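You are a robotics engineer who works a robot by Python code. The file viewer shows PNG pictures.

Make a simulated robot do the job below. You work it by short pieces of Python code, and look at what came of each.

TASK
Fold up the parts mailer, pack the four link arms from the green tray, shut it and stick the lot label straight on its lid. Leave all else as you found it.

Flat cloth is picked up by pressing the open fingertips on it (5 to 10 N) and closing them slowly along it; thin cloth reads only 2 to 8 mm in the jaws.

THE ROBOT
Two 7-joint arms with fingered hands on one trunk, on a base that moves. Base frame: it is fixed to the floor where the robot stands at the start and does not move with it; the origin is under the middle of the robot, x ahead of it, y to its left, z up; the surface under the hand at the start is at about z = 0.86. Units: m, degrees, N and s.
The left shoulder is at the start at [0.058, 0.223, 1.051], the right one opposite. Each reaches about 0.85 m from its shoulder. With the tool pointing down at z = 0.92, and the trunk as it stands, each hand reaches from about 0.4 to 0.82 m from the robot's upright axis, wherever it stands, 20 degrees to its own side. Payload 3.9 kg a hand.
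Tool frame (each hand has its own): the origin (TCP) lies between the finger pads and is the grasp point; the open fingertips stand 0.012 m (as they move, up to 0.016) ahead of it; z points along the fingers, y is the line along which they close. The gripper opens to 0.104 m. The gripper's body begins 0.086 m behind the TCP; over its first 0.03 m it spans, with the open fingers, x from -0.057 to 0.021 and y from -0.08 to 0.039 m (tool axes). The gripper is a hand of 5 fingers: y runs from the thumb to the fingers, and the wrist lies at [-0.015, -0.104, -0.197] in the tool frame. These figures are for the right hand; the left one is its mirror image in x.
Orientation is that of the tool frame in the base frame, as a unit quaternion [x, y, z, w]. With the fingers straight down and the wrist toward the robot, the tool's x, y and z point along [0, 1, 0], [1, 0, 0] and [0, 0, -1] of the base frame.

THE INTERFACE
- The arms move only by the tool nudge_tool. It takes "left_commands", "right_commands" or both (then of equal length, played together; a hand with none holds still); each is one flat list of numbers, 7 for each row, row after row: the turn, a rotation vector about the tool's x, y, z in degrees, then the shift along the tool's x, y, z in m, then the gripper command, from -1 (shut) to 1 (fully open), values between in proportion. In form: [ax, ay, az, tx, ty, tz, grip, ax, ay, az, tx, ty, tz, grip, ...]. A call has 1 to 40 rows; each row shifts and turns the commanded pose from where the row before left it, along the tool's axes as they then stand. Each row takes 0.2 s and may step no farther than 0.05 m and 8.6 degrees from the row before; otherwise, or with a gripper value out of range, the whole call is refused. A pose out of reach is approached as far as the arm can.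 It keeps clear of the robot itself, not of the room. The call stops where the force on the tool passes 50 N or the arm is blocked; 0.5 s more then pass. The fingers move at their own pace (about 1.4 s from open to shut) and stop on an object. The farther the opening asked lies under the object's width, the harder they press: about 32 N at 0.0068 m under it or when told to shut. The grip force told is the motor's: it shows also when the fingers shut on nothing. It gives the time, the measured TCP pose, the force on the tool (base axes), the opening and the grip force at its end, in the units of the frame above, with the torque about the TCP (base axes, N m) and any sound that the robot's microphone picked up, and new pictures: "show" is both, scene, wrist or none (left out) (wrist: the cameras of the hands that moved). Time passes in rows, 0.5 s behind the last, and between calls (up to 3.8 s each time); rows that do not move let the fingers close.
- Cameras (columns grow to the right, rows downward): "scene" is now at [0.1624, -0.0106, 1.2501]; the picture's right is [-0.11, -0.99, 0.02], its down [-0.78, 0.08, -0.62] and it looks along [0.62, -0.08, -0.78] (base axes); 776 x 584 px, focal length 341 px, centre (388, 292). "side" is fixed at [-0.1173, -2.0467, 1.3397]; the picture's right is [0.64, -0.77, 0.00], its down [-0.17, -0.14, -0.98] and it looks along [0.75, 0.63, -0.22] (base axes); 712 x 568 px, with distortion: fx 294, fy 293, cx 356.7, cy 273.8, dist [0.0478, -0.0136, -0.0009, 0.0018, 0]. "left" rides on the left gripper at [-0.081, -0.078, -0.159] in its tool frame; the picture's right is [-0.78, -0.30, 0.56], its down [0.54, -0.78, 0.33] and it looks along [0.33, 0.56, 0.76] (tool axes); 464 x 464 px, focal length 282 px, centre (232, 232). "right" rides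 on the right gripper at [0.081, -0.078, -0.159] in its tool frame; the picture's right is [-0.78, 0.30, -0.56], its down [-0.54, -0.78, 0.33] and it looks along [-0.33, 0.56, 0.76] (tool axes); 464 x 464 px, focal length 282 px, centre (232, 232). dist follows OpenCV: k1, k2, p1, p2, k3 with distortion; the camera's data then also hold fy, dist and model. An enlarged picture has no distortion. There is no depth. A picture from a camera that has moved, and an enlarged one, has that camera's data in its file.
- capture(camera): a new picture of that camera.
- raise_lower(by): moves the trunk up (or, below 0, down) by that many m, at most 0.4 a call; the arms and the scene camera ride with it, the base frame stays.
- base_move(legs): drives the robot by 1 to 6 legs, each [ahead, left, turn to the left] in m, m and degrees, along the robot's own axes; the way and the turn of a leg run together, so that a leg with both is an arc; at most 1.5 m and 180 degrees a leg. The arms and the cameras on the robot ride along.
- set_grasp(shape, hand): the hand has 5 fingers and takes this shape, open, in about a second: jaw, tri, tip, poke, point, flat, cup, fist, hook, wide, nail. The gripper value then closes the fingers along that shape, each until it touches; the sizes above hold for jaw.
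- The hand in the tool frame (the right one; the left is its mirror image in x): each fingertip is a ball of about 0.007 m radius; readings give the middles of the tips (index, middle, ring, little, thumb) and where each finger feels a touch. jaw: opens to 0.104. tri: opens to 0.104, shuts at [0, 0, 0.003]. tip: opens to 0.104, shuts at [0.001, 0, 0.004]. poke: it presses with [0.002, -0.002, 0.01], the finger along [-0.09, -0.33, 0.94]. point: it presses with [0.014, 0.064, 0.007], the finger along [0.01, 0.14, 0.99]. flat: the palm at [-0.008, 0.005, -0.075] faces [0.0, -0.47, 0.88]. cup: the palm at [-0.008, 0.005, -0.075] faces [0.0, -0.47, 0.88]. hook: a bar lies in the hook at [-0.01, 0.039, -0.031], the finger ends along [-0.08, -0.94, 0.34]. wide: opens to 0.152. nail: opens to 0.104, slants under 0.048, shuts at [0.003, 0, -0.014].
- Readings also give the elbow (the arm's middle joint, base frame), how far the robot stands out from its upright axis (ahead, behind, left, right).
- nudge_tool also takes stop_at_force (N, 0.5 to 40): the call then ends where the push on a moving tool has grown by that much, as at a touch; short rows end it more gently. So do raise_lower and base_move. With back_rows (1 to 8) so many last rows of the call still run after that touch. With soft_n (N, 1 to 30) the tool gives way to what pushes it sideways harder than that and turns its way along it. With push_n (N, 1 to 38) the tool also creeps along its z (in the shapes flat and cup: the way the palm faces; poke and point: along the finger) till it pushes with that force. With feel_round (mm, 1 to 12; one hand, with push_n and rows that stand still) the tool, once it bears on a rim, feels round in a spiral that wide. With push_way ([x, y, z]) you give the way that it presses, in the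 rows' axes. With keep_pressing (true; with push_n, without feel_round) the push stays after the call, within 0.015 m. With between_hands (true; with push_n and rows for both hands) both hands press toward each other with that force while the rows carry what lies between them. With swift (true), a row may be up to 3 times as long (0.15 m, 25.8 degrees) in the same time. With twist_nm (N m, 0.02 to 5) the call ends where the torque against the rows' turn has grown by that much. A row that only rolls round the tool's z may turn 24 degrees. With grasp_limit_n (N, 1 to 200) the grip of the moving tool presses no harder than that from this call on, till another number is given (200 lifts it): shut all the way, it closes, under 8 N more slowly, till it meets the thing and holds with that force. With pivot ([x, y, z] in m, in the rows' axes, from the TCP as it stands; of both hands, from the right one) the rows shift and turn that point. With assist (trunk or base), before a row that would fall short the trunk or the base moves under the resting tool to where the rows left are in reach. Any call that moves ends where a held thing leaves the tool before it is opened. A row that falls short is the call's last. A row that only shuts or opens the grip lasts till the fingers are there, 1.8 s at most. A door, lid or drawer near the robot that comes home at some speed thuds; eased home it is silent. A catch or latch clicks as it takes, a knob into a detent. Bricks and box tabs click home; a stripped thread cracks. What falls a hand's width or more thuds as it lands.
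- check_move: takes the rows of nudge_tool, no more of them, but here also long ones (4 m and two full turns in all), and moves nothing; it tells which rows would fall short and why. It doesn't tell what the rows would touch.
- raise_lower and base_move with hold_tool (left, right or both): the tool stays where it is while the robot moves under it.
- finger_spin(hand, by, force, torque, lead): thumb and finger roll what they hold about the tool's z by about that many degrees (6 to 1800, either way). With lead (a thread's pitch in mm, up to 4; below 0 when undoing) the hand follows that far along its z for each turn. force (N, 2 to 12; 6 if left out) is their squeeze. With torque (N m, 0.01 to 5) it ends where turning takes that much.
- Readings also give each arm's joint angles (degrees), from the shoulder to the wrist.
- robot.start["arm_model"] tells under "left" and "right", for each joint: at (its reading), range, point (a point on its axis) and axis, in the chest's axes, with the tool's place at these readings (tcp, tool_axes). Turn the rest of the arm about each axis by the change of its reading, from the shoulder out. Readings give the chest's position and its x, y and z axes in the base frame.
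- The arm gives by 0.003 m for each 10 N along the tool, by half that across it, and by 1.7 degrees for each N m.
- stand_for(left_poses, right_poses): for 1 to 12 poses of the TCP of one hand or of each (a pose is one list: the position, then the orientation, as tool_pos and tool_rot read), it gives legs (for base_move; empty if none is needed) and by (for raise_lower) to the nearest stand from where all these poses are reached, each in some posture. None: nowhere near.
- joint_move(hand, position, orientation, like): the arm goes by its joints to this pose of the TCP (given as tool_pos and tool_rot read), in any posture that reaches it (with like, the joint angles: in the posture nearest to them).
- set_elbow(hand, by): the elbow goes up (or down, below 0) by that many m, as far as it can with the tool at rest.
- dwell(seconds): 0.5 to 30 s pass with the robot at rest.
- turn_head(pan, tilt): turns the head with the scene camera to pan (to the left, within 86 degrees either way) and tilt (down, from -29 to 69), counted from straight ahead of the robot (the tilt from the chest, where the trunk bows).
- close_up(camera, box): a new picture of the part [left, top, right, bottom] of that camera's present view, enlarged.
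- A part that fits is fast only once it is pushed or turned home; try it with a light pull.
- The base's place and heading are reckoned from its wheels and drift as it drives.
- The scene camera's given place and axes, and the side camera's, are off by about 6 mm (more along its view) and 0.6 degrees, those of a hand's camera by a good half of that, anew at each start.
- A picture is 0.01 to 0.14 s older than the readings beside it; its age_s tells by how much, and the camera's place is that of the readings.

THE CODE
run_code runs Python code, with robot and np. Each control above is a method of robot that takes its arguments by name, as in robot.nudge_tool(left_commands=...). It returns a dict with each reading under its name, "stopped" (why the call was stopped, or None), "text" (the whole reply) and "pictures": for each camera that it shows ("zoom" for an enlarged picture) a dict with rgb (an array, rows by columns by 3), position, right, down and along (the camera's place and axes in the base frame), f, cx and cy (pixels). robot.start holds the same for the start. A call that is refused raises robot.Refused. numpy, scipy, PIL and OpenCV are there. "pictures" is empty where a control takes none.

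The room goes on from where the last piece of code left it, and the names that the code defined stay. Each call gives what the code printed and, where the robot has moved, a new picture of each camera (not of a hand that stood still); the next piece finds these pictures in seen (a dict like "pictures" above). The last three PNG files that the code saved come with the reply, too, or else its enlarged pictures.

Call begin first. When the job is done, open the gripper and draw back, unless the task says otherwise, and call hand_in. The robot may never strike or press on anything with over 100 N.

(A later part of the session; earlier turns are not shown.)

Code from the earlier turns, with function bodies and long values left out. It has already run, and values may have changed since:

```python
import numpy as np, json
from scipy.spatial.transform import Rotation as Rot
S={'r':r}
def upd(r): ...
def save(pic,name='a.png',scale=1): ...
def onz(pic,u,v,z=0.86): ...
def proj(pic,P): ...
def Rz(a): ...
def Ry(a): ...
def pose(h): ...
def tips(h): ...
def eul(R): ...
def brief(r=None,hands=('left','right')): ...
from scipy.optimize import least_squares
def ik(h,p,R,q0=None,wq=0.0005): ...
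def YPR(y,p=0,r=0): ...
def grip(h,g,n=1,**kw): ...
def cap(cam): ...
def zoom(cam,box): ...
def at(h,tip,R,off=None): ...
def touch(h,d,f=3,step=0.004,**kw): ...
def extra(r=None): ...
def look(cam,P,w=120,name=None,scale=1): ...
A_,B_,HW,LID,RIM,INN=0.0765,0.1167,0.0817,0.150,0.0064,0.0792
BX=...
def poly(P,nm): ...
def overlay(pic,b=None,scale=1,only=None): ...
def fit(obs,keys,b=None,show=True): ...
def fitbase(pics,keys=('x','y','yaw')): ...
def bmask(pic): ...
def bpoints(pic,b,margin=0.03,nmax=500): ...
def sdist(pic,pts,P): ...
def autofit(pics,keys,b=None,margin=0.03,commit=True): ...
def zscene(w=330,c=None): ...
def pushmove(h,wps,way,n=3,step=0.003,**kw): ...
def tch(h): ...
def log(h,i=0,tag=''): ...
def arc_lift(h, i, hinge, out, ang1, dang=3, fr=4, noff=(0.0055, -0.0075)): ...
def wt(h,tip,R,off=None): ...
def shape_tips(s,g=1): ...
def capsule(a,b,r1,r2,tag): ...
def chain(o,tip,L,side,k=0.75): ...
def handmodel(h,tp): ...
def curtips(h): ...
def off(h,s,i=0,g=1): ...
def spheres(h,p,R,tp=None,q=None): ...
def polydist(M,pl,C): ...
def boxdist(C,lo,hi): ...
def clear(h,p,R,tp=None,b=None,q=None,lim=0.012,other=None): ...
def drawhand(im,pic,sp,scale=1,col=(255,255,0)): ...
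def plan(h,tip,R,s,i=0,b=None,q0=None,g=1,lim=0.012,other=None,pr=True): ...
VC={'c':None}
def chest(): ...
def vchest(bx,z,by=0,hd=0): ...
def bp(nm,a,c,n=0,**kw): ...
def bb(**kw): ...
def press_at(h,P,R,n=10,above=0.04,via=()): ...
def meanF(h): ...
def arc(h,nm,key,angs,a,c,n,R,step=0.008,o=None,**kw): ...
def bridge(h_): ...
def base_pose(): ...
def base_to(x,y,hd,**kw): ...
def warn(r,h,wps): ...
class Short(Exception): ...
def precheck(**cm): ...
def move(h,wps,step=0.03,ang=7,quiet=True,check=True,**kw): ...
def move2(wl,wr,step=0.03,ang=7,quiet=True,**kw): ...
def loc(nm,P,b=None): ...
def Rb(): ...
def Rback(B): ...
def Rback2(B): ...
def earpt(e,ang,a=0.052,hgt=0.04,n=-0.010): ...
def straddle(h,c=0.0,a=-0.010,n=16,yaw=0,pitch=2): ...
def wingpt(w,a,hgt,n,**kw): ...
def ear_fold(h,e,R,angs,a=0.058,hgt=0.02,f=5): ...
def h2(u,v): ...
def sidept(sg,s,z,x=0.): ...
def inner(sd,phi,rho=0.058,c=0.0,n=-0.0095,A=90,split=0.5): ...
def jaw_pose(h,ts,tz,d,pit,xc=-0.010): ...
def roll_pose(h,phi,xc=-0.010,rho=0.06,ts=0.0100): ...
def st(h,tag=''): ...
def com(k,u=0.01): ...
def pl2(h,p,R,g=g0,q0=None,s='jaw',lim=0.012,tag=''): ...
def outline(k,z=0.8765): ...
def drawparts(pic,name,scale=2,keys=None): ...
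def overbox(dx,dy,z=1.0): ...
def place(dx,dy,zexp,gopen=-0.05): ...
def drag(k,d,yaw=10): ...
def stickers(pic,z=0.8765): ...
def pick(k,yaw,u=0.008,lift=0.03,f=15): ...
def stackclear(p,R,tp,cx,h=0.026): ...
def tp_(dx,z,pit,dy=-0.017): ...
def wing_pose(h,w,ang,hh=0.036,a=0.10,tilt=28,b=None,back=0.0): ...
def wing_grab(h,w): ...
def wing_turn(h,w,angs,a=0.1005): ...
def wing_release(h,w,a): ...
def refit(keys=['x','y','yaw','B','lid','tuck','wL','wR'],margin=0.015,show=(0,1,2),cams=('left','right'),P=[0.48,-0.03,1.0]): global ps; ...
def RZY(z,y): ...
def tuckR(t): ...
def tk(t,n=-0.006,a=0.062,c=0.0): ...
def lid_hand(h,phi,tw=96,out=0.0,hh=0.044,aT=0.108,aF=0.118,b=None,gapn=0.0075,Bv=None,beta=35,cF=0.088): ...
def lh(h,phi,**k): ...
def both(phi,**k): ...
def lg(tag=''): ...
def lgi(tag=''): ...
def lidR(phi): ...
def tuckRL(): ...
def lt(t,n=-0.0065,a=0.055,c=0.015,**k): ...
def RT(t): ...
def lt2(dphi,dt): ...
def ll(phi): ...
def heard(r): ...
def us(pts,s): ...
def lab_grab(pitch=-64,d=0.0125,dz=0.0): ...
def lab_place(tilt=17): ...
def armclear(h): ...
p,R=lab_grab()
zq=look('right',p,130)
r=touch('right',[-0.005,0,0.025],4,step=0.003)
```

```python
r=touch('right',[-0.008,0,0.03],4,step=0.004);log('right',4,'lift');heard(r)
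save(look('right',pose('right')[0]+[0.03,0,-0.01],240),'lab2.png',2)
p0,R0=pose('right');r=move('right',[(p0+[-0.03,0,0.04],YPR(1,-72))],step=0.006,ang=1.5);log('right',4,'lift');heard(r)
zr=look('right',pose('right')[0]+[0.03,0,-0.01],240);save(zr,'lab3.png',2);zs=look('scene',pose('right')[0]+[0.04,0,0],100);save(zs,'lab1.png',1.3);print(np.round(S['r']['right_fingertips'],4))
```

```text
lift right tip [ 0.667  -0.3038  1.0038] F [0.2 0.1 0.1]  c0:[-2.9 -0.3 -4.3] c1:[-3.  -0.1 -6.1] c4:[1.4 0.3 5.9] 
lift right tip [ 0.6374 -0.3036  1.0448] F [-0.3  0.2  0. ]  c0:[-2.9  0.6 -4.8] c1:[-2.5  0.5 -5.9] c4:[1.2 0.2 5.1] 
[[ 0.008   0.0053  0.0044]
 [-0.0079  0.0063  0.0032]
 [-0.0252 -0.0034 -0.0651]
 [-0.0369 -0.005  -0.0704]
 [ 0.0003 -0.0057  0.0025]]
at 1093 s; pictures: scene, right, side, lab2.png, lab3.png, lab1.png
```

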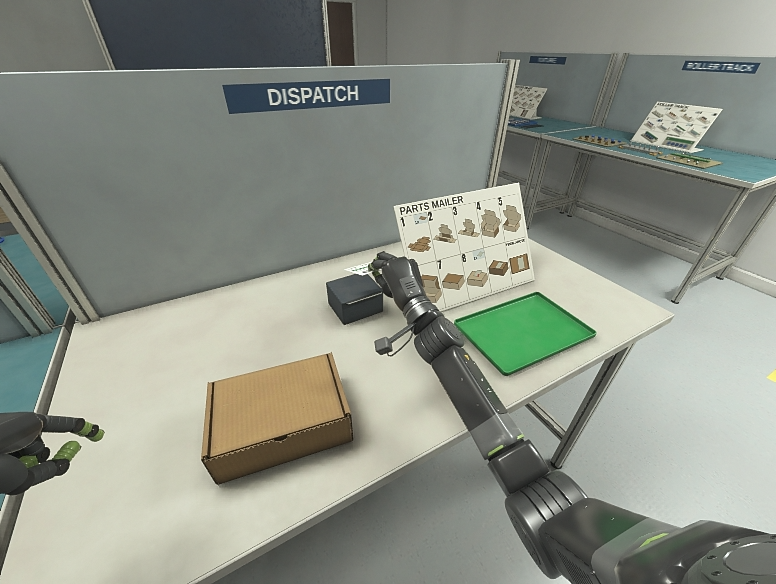

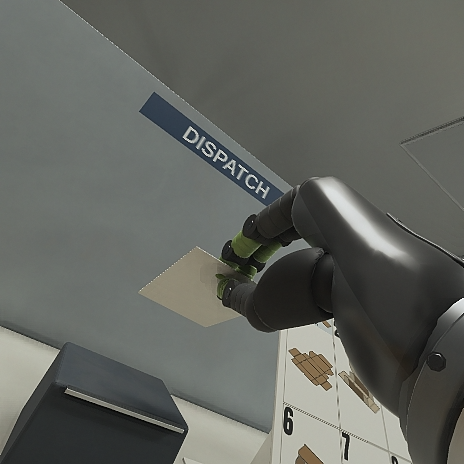

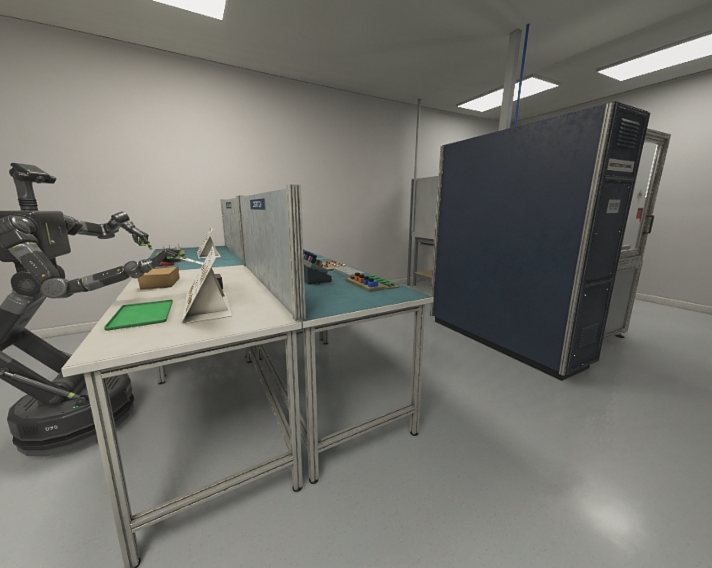

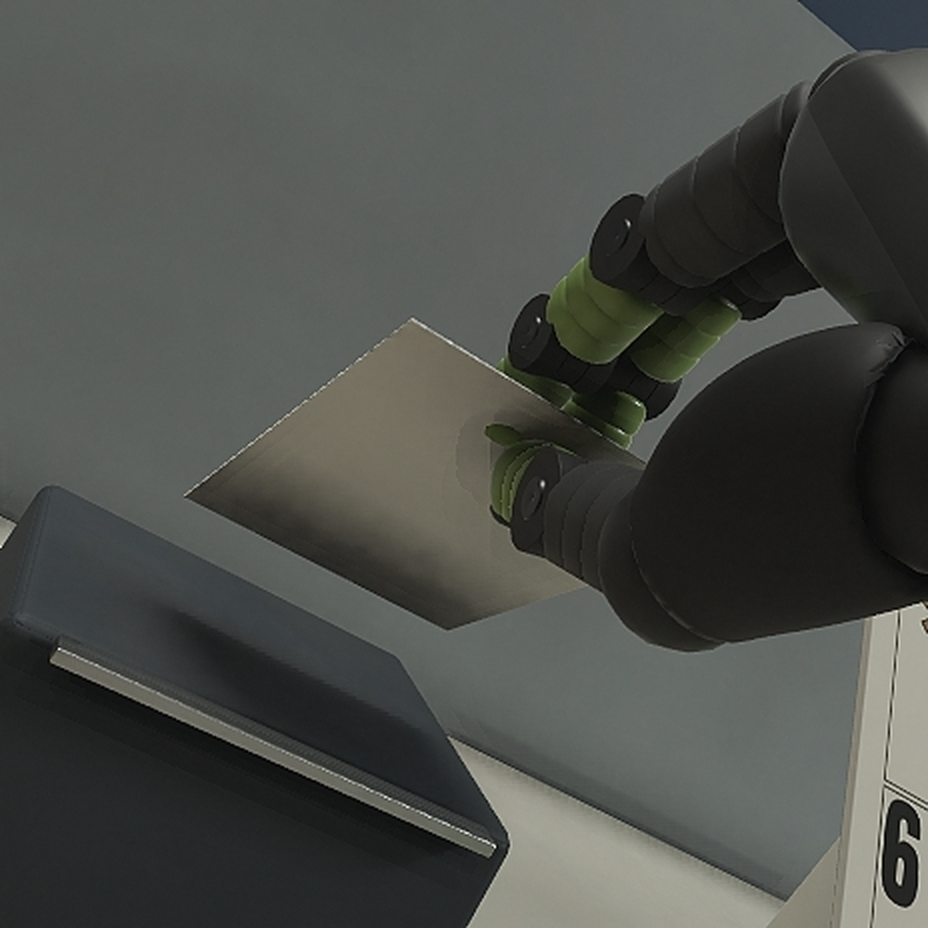

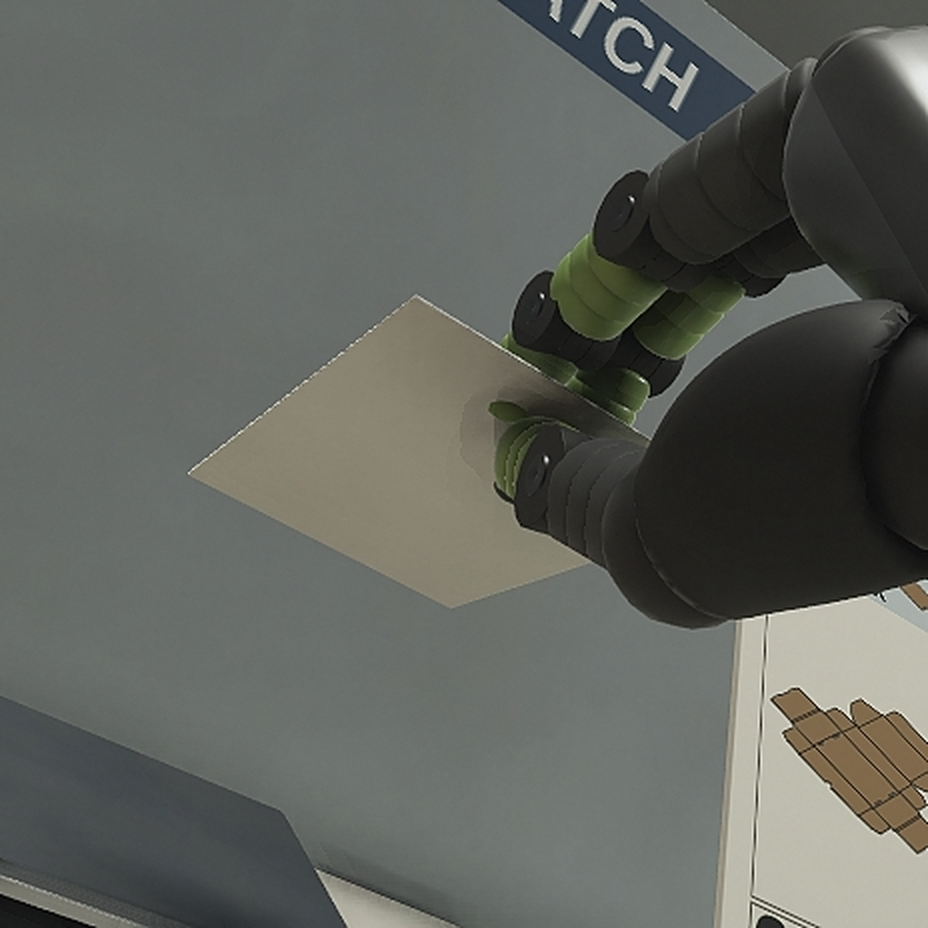

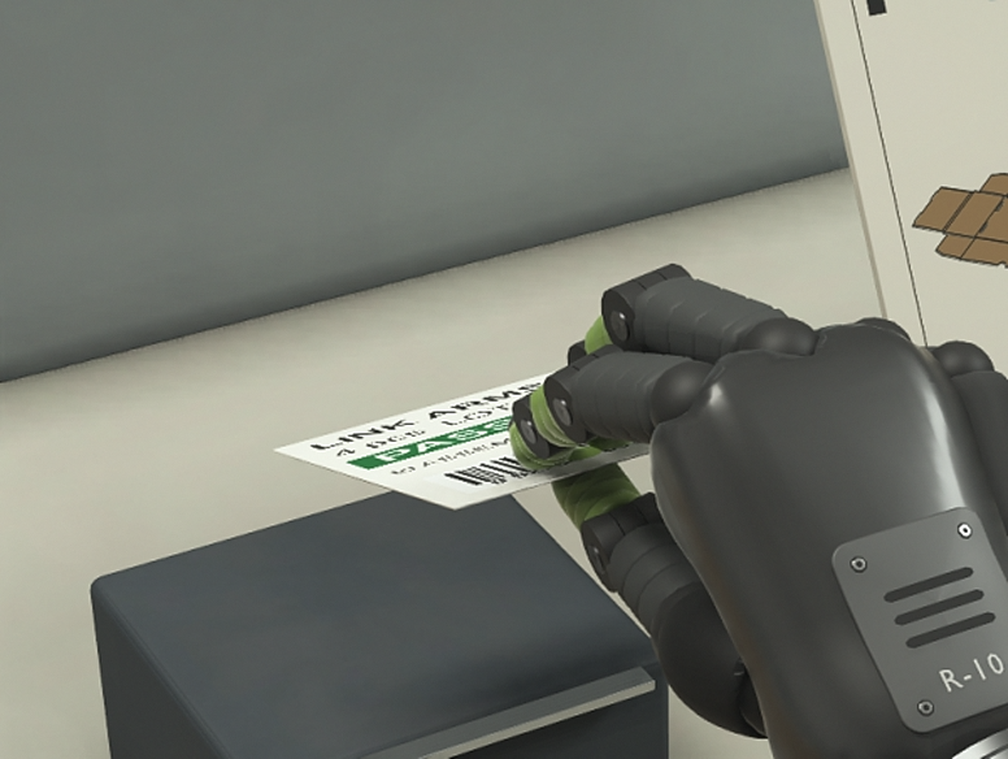

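```python
LW,LL=0.0765,0.115
LC={'FL':(LL/2,LW/2,0),'FR':(LL/2,-LW/2,0),'NL':(-LL/2,LW/2,0),'NR':(-LL/2,-LW/2,0)}
def fitlabel(obs,c0,R0,edges=()):
    def f(x):
        R=Rot.from_rotvec(x[3:]).as_matrix()@R0;c=c0+x[:3];o=[]
        for pic,k,uv in obs:
            Q=c+R@np.array(LC[k]);o+=list((proj(pic,Q)-np.array(uv))/pic['f']*np.linalg.norm(Q-pic['position'])*1000)
        for pic,k1,k2,uv in edges:
            a,b=proj(pic,c+R@np.array(LC[k1])),proj(pic,c+R@np.array(LC[k2]));d=(b-a)/np.linalg.norm(b-a);e=np.array(uv)-a
            o.append((d[0]*e[1]-d[1]*e[0])/pic['f']*np.linalg.norm(c-pic['position'])*1000)
        return np.array(o)
    s=least_squares(f,np.zeros(6));print('err mm',np.abs(s.fun).max().round(2))
    return c0+s.x[:3],Rot.from_rotvec(s.x[3:]).as_matrix()@R0
u2=lambda u,v,s=2:us([(u,v)],s)[0]
p0,R0=pose('right')
c,RLb=fitlabel([(zr,'NL',u2(417,295)),(zr,'FL',u2(189,472)),(zr,'FR',u2(451,607)),(zs,'FL',u2(274,449,1.3)),(zs,'NL',u2(455,509,1.3))],p0+[0.045,0,-0.015],Ry(22),
   edges=[(zr,'NL','NR',u2(645,436)),(zr,'FR','NR',u2(588,564)),(zs,'FL','FR',u2(543,375,1.3)),(zs,'NL','NR',u2(648,453,1.3))])
print(c,Rot.from_matrix(RLb).as_euler('ZYX',degrees=True),eul(R0))
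Lc=R0.T@(c-p0);LR=R0.T@RLb;print(Lc,LR.round(3))
def lab_place(tilt=18,gap=0.0,cy=-0.02,dx=0.0,ztop=0.9443):
    Rl=Rb()@Ry(tilt);far=bp('base',LL/2+dx,cy,0)*[1,1,0]+[0,0,ztop+gap]
    c=far-Rl@np.array([LL/2,0,0]);R=Rl@LR.T;return c-R@Lc,R
for st_ in[None,(-0.04,1.22,0.08,-8),(-0.06,1.22,0.10,-10),(-0.03,1.22,0.12,-10)]:
    if st_: vchest(*st_)
    else: VC['c']=None
    for tl in(17,21):
        p,R=lab_place(tl);q,ep,er=ik('right',p,R);print(st_,tl,p.round(3),eul(R),q.round().astype(int),round(ep,3),round(er),clear('right',p,R,shape_tips('tri',-0.8),None,q,0.02))
    plan('left',bp('lid',0.028,-0.02,-0.0085),Rb()@YPR(-75,0,-10),'point',other=spheres('right',p,R,shape_tips('tri',-1),q),lim=0.02)
VC['c']=None
```

```text
err mm 0.53
[ 0.6775 -0.3053  1.0351] [-0.1091 22.232   0.0132] [  0.7 -72.1   0.1]
[-0.002  -0.0026  0.0436] [[-0.014  1.    -0.006]
 [-0.076  0.005  0.997]
 [ 0.997  0.014  0.076]]
None 17 [ 0.456 -0.043  0.973] [ -8.  -77.3  -0.3] [-13 -22 -18  98   5  27 -33] 0.0 0 {'F': 't2:-1 t1:1 t3:17', 'lid': 't2:1 t3:2 t1:11', 'tuck': 't2:3 t1:11 t3:11'}
None 21 [ 0.458 -0.043  0.98 ] [ -8.3 -73.3  -0.1] [  -2   -1  -39  102 -111  -39   98] 0.0 0 {'F': 't2:8 t1:8', 'lid': 't2:9 t3:10 t1:17', 'tuck': 't2:12 t1:17 t3:18'}
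left [ 0.542 -0.058  0.951] [-84.2  -0.  -10. ] [ 68  17 -57  56  91 -78 -45]  {'lid': 'i3:0 i2:14'}
(-0.04, 1.22, 0.08, -8) 17 [ 0.456 -0.043  0.973] [ -8.  -77.3  -0.3] [ -7 -22  -8  98 -11  22 -13] 0.0 0 {'F': 't2:-1 t1:1 t3:17', 'lid': 't2:1 t3:2 t1:11', 'tuck': 't2:3 t1:11 t3:11'}
(-0.04, 1.22, 0.08, -8) 21 [ 0.458 -0.043  0.98 ] [ -8.3 -73.3  -0.1] [   3    5  -35  102 -103  -35   98] 0.0 0 {'F': 't2:8 t1:8', 'lid': 't2:9 t3:10 t1:17', 'tuck': 't2:12 t1:17 t3:18'}
left [ 0.542 -0.058  0.951] [-84.2  -0.  -10. ] [ 72   2 -46  33  79 -81 -53]  {'lid': 'i3:0 i2:14'}
(-0.06, 1.22, 0.1, -10) 17 [ 0.456 -0.043  0.973] [ -8.  -77.3  -0.3] [ -3 -22  -6  95 -18  21  -5] 0.0 0 {'F': 't2:-1 t1:1 t3:17', 'lid': 't2:1 t3:2 t1:11', 'tuck': 't2:3 t1:11 t3:11'}
(-0.06, 1.22, 0.1, -10) 21 [ 0.458 -0.043  0.98 ] [ -8.3 -73.3  -0.1] [ -3 -22  -7  99 -15  13  -7] 0.0 0 {'F': 't2:8 t1:8', 'lid': 't2:9 t3:10 t1:17', 'tuck': 't2:12 t1:17 t3:18'}
left [ 0.542 -0.058  0.951] [-84.2  -0.  -10. ] [ 81  -5 -57   7  93 -77 -65]  {'lid': 'i3:0 i2:14'}
(-0.03, 1.22, 0.12, -10) 17 [ 0.456 -0.043  0.973] [ -8.  -77.3  -0.3] [ -8 -22  -3 101 -29  21   8] 0.0 0 {'F': 't2:-1 t1:1 t3:17', 'lid': 't2:1 t3:2 t1:11', 'tuck': 't2:3 t1:11 t3:11'}
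(-0.03, 1.22, 0.12, -10) 21 [ 0.458 -0.043  0.98 ] [ -8.3 -73.3  -0.1] [ -8 -22  -5 105 -34  14  12] 0.0 0 {'F': 't2:8 t1:8', 'lid': 't2:9 t3:10 t1:17', 'tuck': 't2:12 t1:17 t3:18'}
left [ 0.542 -0.058  0.951] [-84.2  -0.  -10. ] [ 71   2 -48  36  79 -78 -48]  {'lid': 'i3:0 i2:14'}
at 1093 s; pictures: none, as the robot has not moved
```

```python
p,R=lab_place(21,gap=0.045)
try:
    move('right',[((0.56,-0.24,1.06),YPR(-3,-73)),(p+[0.01,-0.03,0.02],R),(p,R)],step=0.015,ang=3)
except Short as e: print('SHORT',e)
brief();log('right',4);print(armclear('right'))
upd(robot.turn_head(pan=0,tilt=50))
zs=look('scene',[0.49,-0.03,0.95],200);save(overlay(zs,BX,1.3,['lid','rL','rR','F']),'o0.png')
```

```text
t 1098.9 stopped: None
  left p [0.3987 0.2213 1.0589] ypr [-24.8  -0.    0.1] F [ 0.3  0.2 -1.3] T [ 0.04 -0.03  0.  ] w 0.0 ff 0.0 J [ 50  70 -36 135  67 -81  38]
  right p [ 0.4592 -0.0456  1.0252] ypr [ -8.1 -73.1   0. ] F [ 0.9 -0.5 -0.6] T [0.02 0.01 0.01] w 0.0005 ff 8.0 J [ 10   8 -51 110 -88 -53  82]
 right tip [ 0.4591 -0.045   1.0188] F [ 0.9 -0.5 -0.6]  c0:[-2.9  0.3 -5. ] c1:[-2.3  1.9 -5.6] c4:[ 2.4 -1.5  5.2] 
{}
at 1100 s; pictures: scene, right, side, o0.png
```

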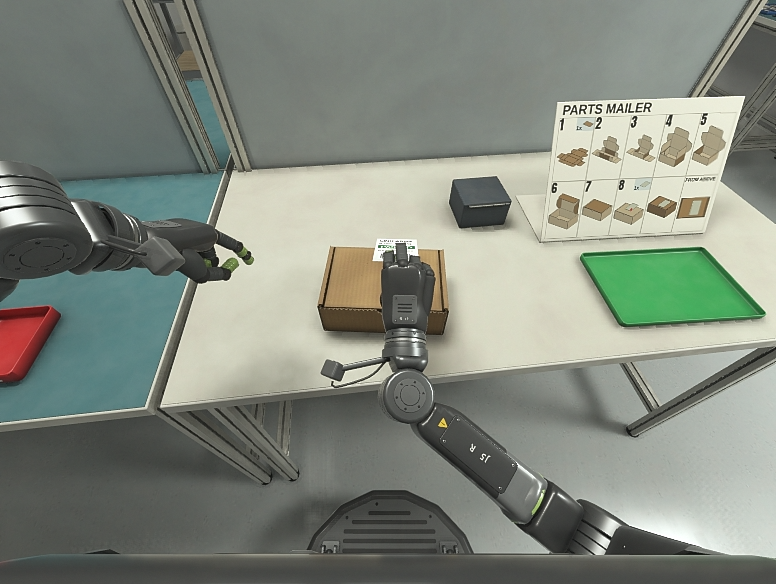

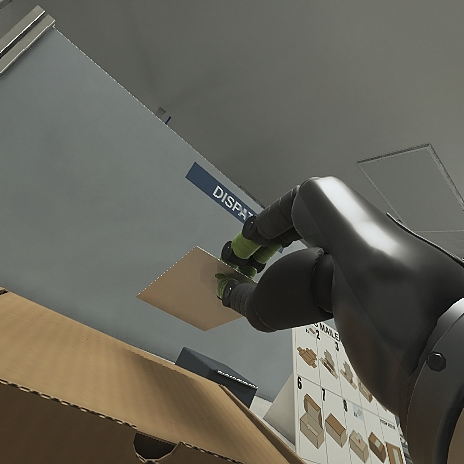

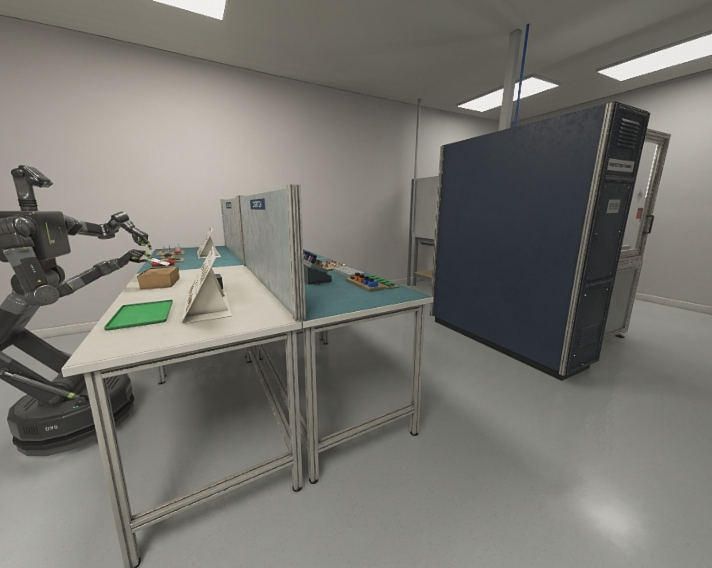

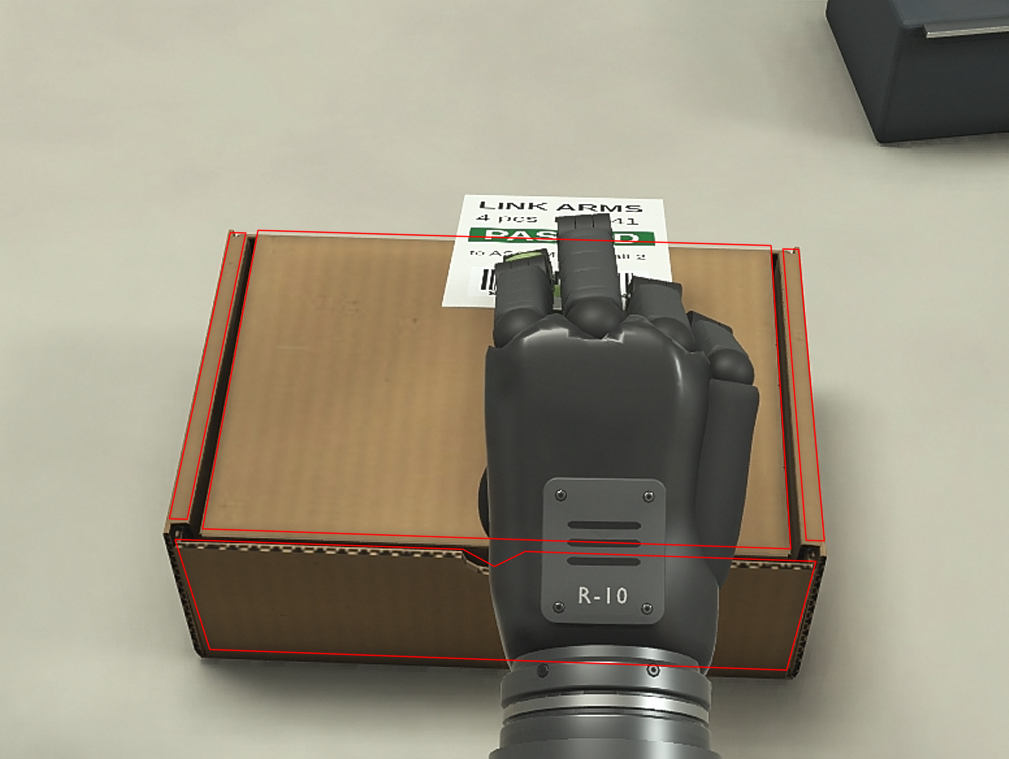

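```python
RL3=Rb()@YPR(-72,0,-8)
move('left',[at('left',(0.52,0.12,1.05),Rb()@YPR(-55,0,-5)),at('left',bp('lid',0.03,0.07,-0.085),RL3)],step=0.025)
zl=cap('left');save(overlay(zl,BX,2,['lid']),'o1.png')
zs=look('scene',[0.49,-0.03,0.95],170);save(zs,'o0.png',1.3)
zr=look('right',pose('right')[0]+[0.03,0,-0.04],330);save(zr,'o2.png',2)
```

```text
at 1103 s; pictures: scene, left, side, o1.png, o0.png, o2.png
```

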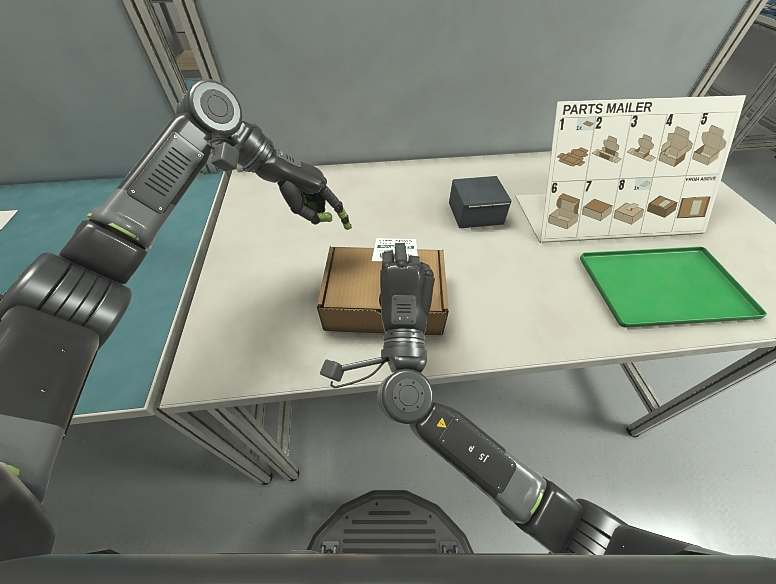

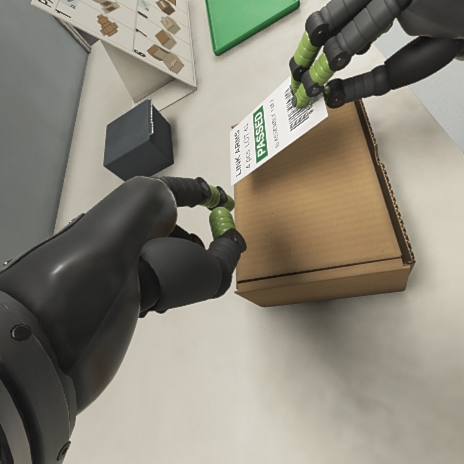

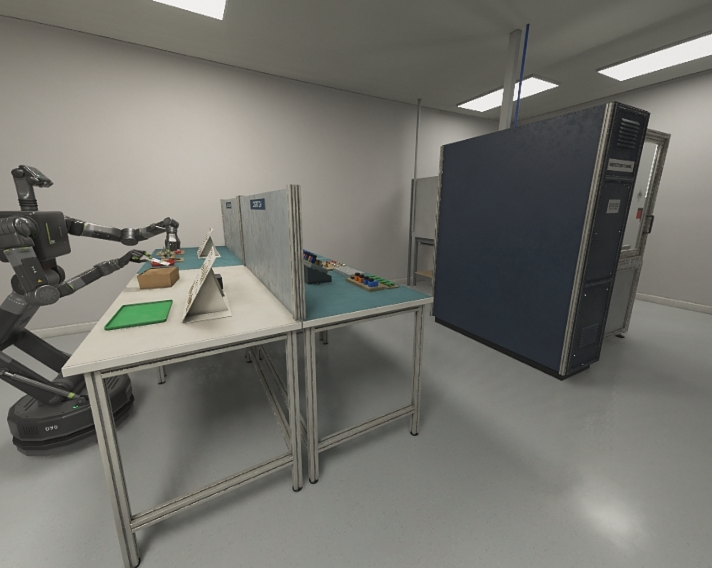

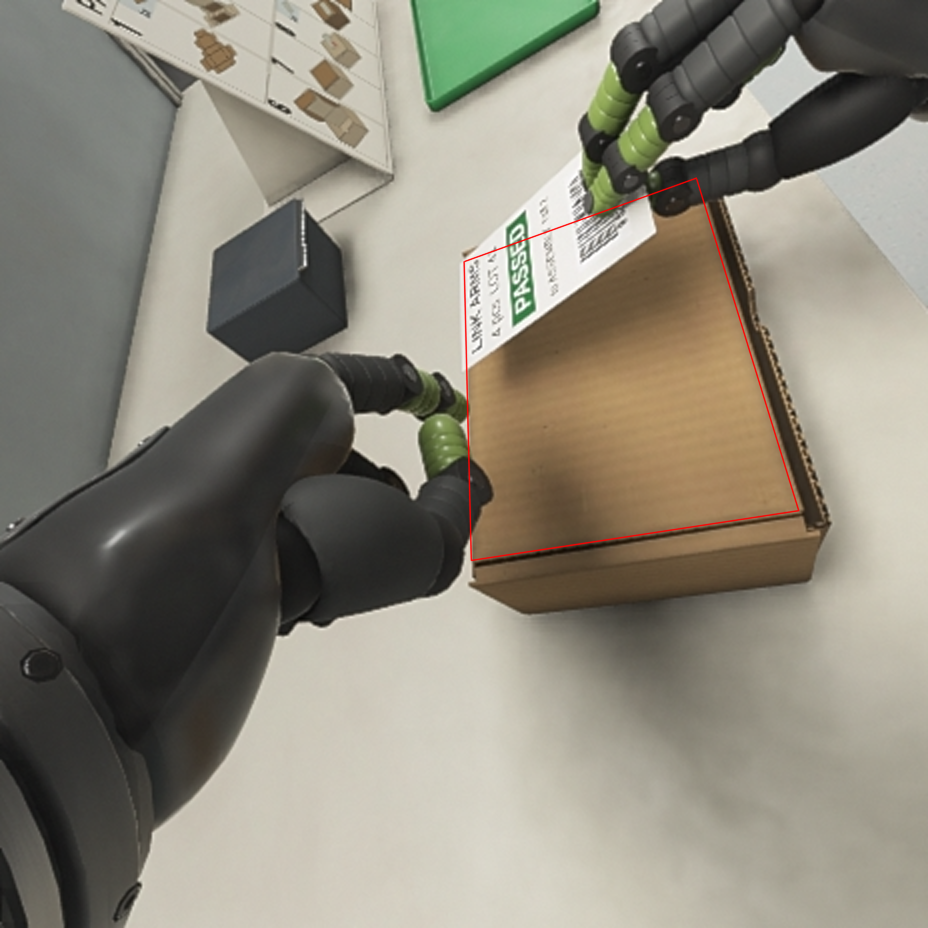

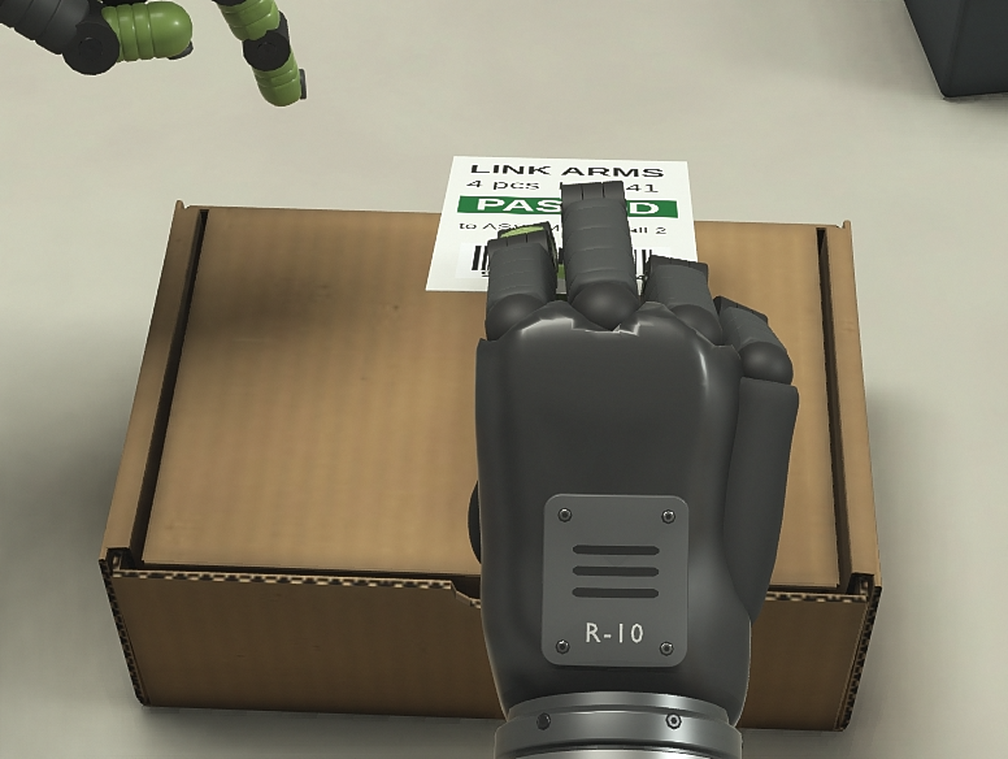

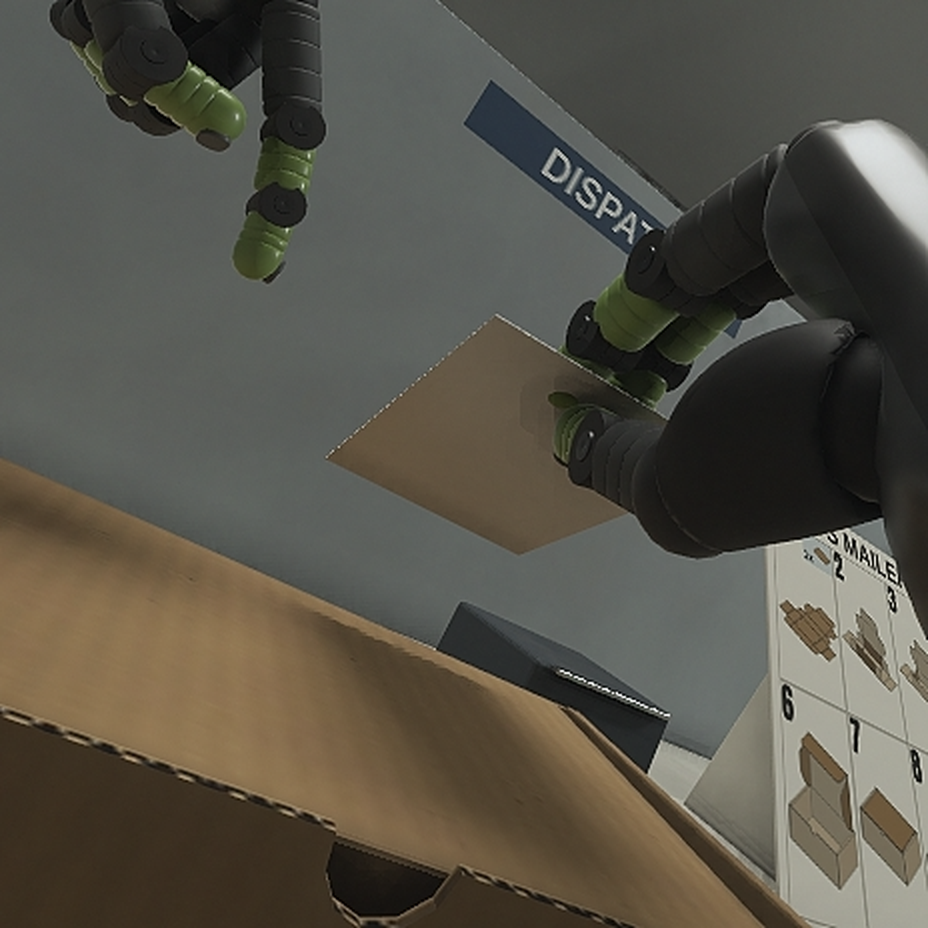

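```python
obsB=[(zs,'lid',(0,0.1055),u2(208,208,1.3)),(zs,'lid',(0,-0.1055),u2(817,227,1.3)),(zs,'lid',(LID,0.1055),u2(143,561,1.3)),(zs,'lid',(LID,-0.1055),u2(836,585,1.3)),
      (zl,'lid',(0,0.1055),u2(471,561)),(zl,'lid',(LID,0.1055),u2(803,511))]
b=fit(obsB,['x','y','z','yaw','lid'])
b=fit(obsB,['x','y','yaw','lid'])
p0,R0=pose('right')
c,RLb=fitlabel([(zr,'NL',u2(497,314)),(zr,'FL',u2(326,457)),(zr,'FR',u2(520,554)),(zs,'FL',u2(453,156,1.3)),(zs,'FR',u2(687,161,1.3)),(zs,'NL',u2(426,290,1.3)),(zl,'FL',u2(465,372)),(zl,'NL',u2(655,232))],p0+R0@Lc,R0@LR)
print(c,Rot.from_matrix(RLb).as_euler('ZYX',degrees=True),eul(R0),R0.T@(c-p0),Lc)
for pic,pts,s in((zs,[(453,156),(687,161)],1.3),):
    A,B=[onz(pic,*u2(*q,s),(c+RLb@np.array(LC['FL']))[2]) for q in pts];print('label far edge yaw',np.degrees(np.arctan2(-(A-B)[0],(A-B)[1])))
A,B=[onz(zs,*u2(*q,1.3),0.9445) for q in [(208,208),(817,227)]];print('lid back edge yaw',np.degrees(np.arctan2(-(A-B)[0],(A-B)[1])))
A,B=[onz(zs,*u2(*q,1.3),0.940) for q in [(143,561),(836,585)]];print('lid front edge yaw',np.degrees(np.arctan2(-(A-B)[0],(A-B)[1])))
```

```text
{'x': 0.4965, 'y': -0.0299, 'z': 0.8606, 'yaw': -9.4, 'lid': 91.4} err mm 1.8
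{'x': 0.496, 'y': -0.0297, 'yaw': -9.4, 'lid': 91.8} err mm 1.6
err mm 1.73
[ 0.501  -0.0515  1.007 ] [-9.3749 23.6534 -0.7027] [ -8.3 -73.5   0.1] [-0.0013 -0.0052  0.0444] [-0.002  -0.0026  0.0436]
label far edge yaw -8.589993328391737
lid back edge yaw -9.351342067203277
lid front edge yaw -9.261273314672078
at 1103 s; pictures: none, as the robot has not moved
```

```python
BX.update(x=0.4962,y=-0.0298,yaw=-9.35,lid=91.7)
Lc=R0.T@(c-p0);LR=R0.T@(Rz(0.3)@RLb)
tl0=23.6;p,R=lab_place(tl0,gap=0.008,ztop=0.9437);print(p,eul(R))
r=move('right',[(p,R)],step=0.006,ang=1.5,stop_at_force=3);log('right',4,'near');print(pose('right')[0]-p,eul(pose('right')[1]))
save(look('left',[0.53,-0.05,0.95],220),'o1.png',2);save(look('scene',[0.49,-0.03,0.95],170),'o0.png',1.3);save(zoom('side',[130,250,180,295]),'side.png')
```

```text
[ 0.4573 -0.0429  0.9923] [-11.  -73.5   2.4]
near right tip [ 0.4558 -0.0413  0.9861] F [0.2 0.2 0.4]  c0:[-3.5  0.3 -4.9] c1:[-3.1  0.7 -5.7] c4:[ 2.4 -1.2  5.6] 
[-0.002   0.0012  0.0001] [-11.8 -73.4   3.4]
at 1105 s; pictures: scene, right, side, o1.png, o0.png, side.png
```

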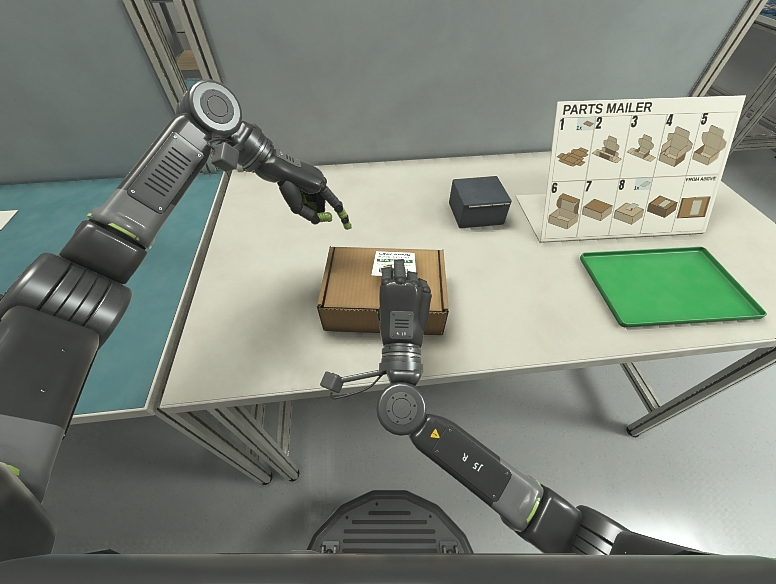

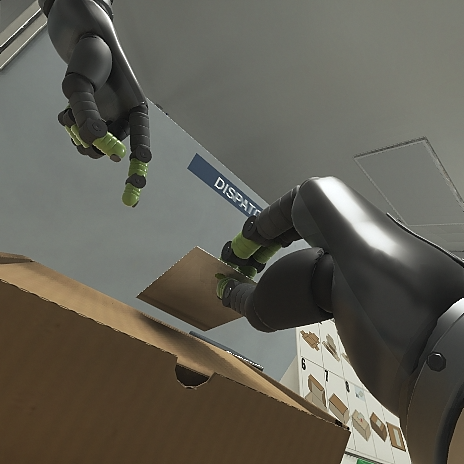

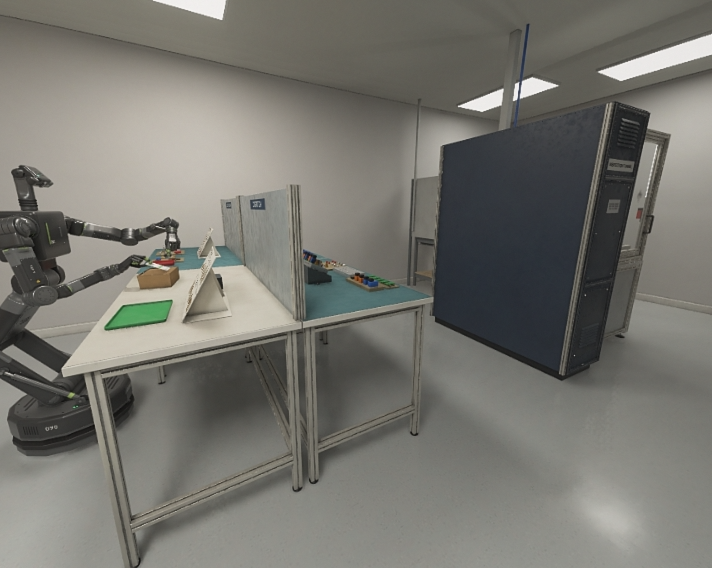

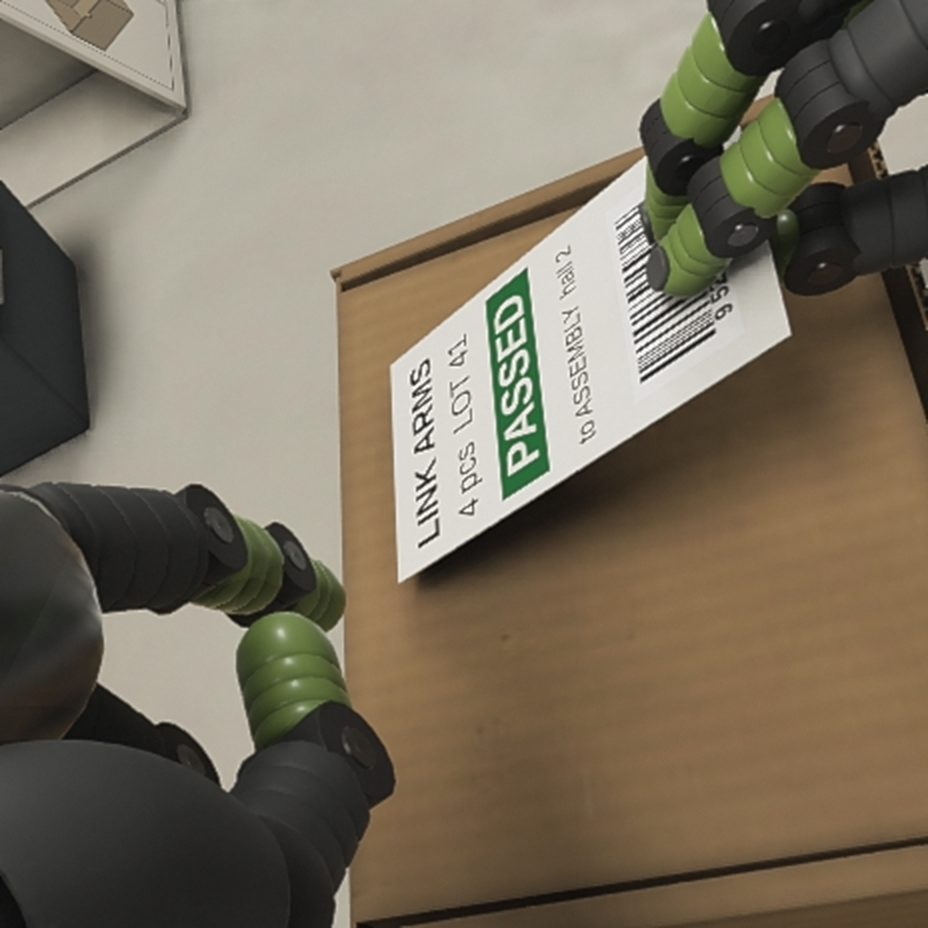

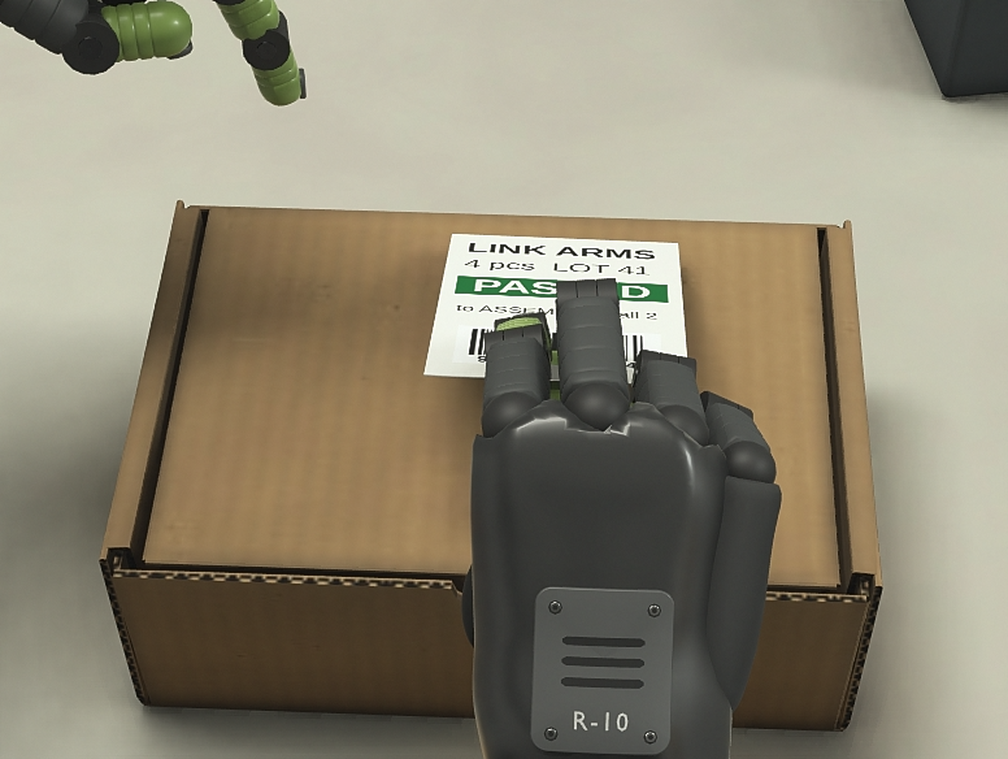

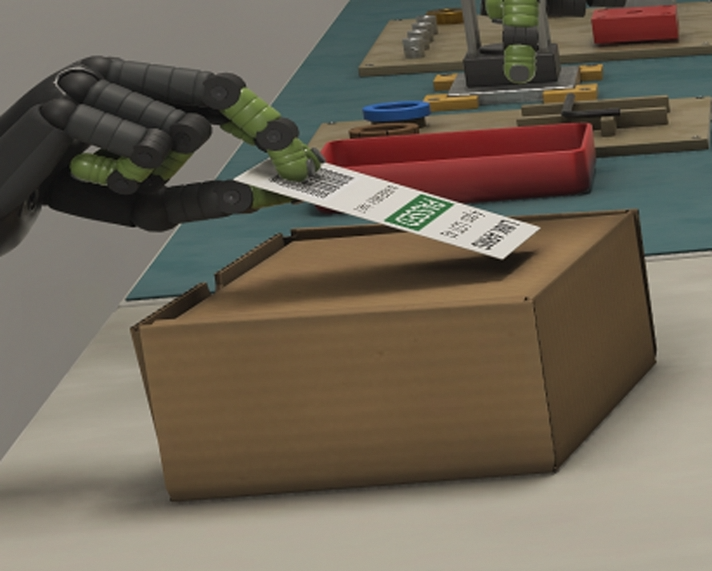

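```python
p,R=lab_place(tl0,gap=0.0,ztop=0.9437);R=Rz(0.4)@R
o=np.array([0,0,0.0035]);P0=p+R@o;Ld=0.0985;ex=Rb()@np.array([1.,0,0]);ez=np.array([0,0,1.])
Fe=P0+Ld*(np.cos(np.radians(tl0))*ex-np.sin(np.radians(tl0))*ez)
def lab_arc(t,back=0.0):
    P=Fe+Ld*(-np.cos(np.radians(t))*ex+np.sin(np.radians(t))*ez)
    Rn=Rot.from_rotvec(Rb()@np.array([0,1.,0])*np.radians((tl0-t)*0.8)).as_matrix()@R
    return P-Rn@o-back*ex,Rn
for t in(20,16,13,12): pp_,RR=lab_arc(t);print(t,pp_,eul(RR),clear('right',pp_,RR,None,None,None,0.015))
r=move('right',[(p,R)],step=0.002,ang=1,stop_at_force=3);log('right',4,'edge');heard(r)
r=move('right',[lab_arc(t) for t in(21,18.5)],step=0.002,ang=1,stop_at_force=3);log('right',4,'arc');heard(r)
save(look('left',[0.53,-0.05,0.95],220),'o1.png',2);save(look('scene',[0.49,-0.03,0.95],170),'o0.png',1.3);save(zoom('side',[130,250,180,295]),'side.png')
```

```text
20 [ 0.4551 -0.0426  0.9787] [-10.5 -70.6   2.2] {'F': 't1:13 t2:14'}
16 [ 0.453  -0.0422  0.9723] [-10.3 -67.4   2. ] {'F': 't2:9 t1:12', 'lid': 't2:10 t3:11', 'tuck': 't2:14'}
13 [ 0.4518 -0.042   0.9675] [-10.2 -65.    1.9] {'F': 't2:6 t1:10', 'lid': 't2:7 t3:7', 'tuck': 't2:10 t3:13'}
12 [ 0.4515 -0.042   0.9659] [-10.2 -64.2   1.9] {'F': 't2:5 t1:10 t3:14', 'lid': 't2:5 t3:6', 'tuck': 't2:9 t3:11'}
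edge right tip [ 0.4585 -0.0427  0.9787] F [0.2 0.6 0.6]  c0:[-2.8  0.3 -4.7] c1:[-2.6  0.3 -5.5] c4:[ 2.4 -1.1  6.6] 
arc right tip [ 0.4541 -0.0417  0.9718] F [-0.4  0.2 -0.3]  c0:[-2.9 -0.3 -4.3] c1:[-2.1  0.3 -5.8] c4:[ 1.  -0.   5.1]
at 1108 s; pictures: scene, right, side, o1.png, o0.png, side.png
```

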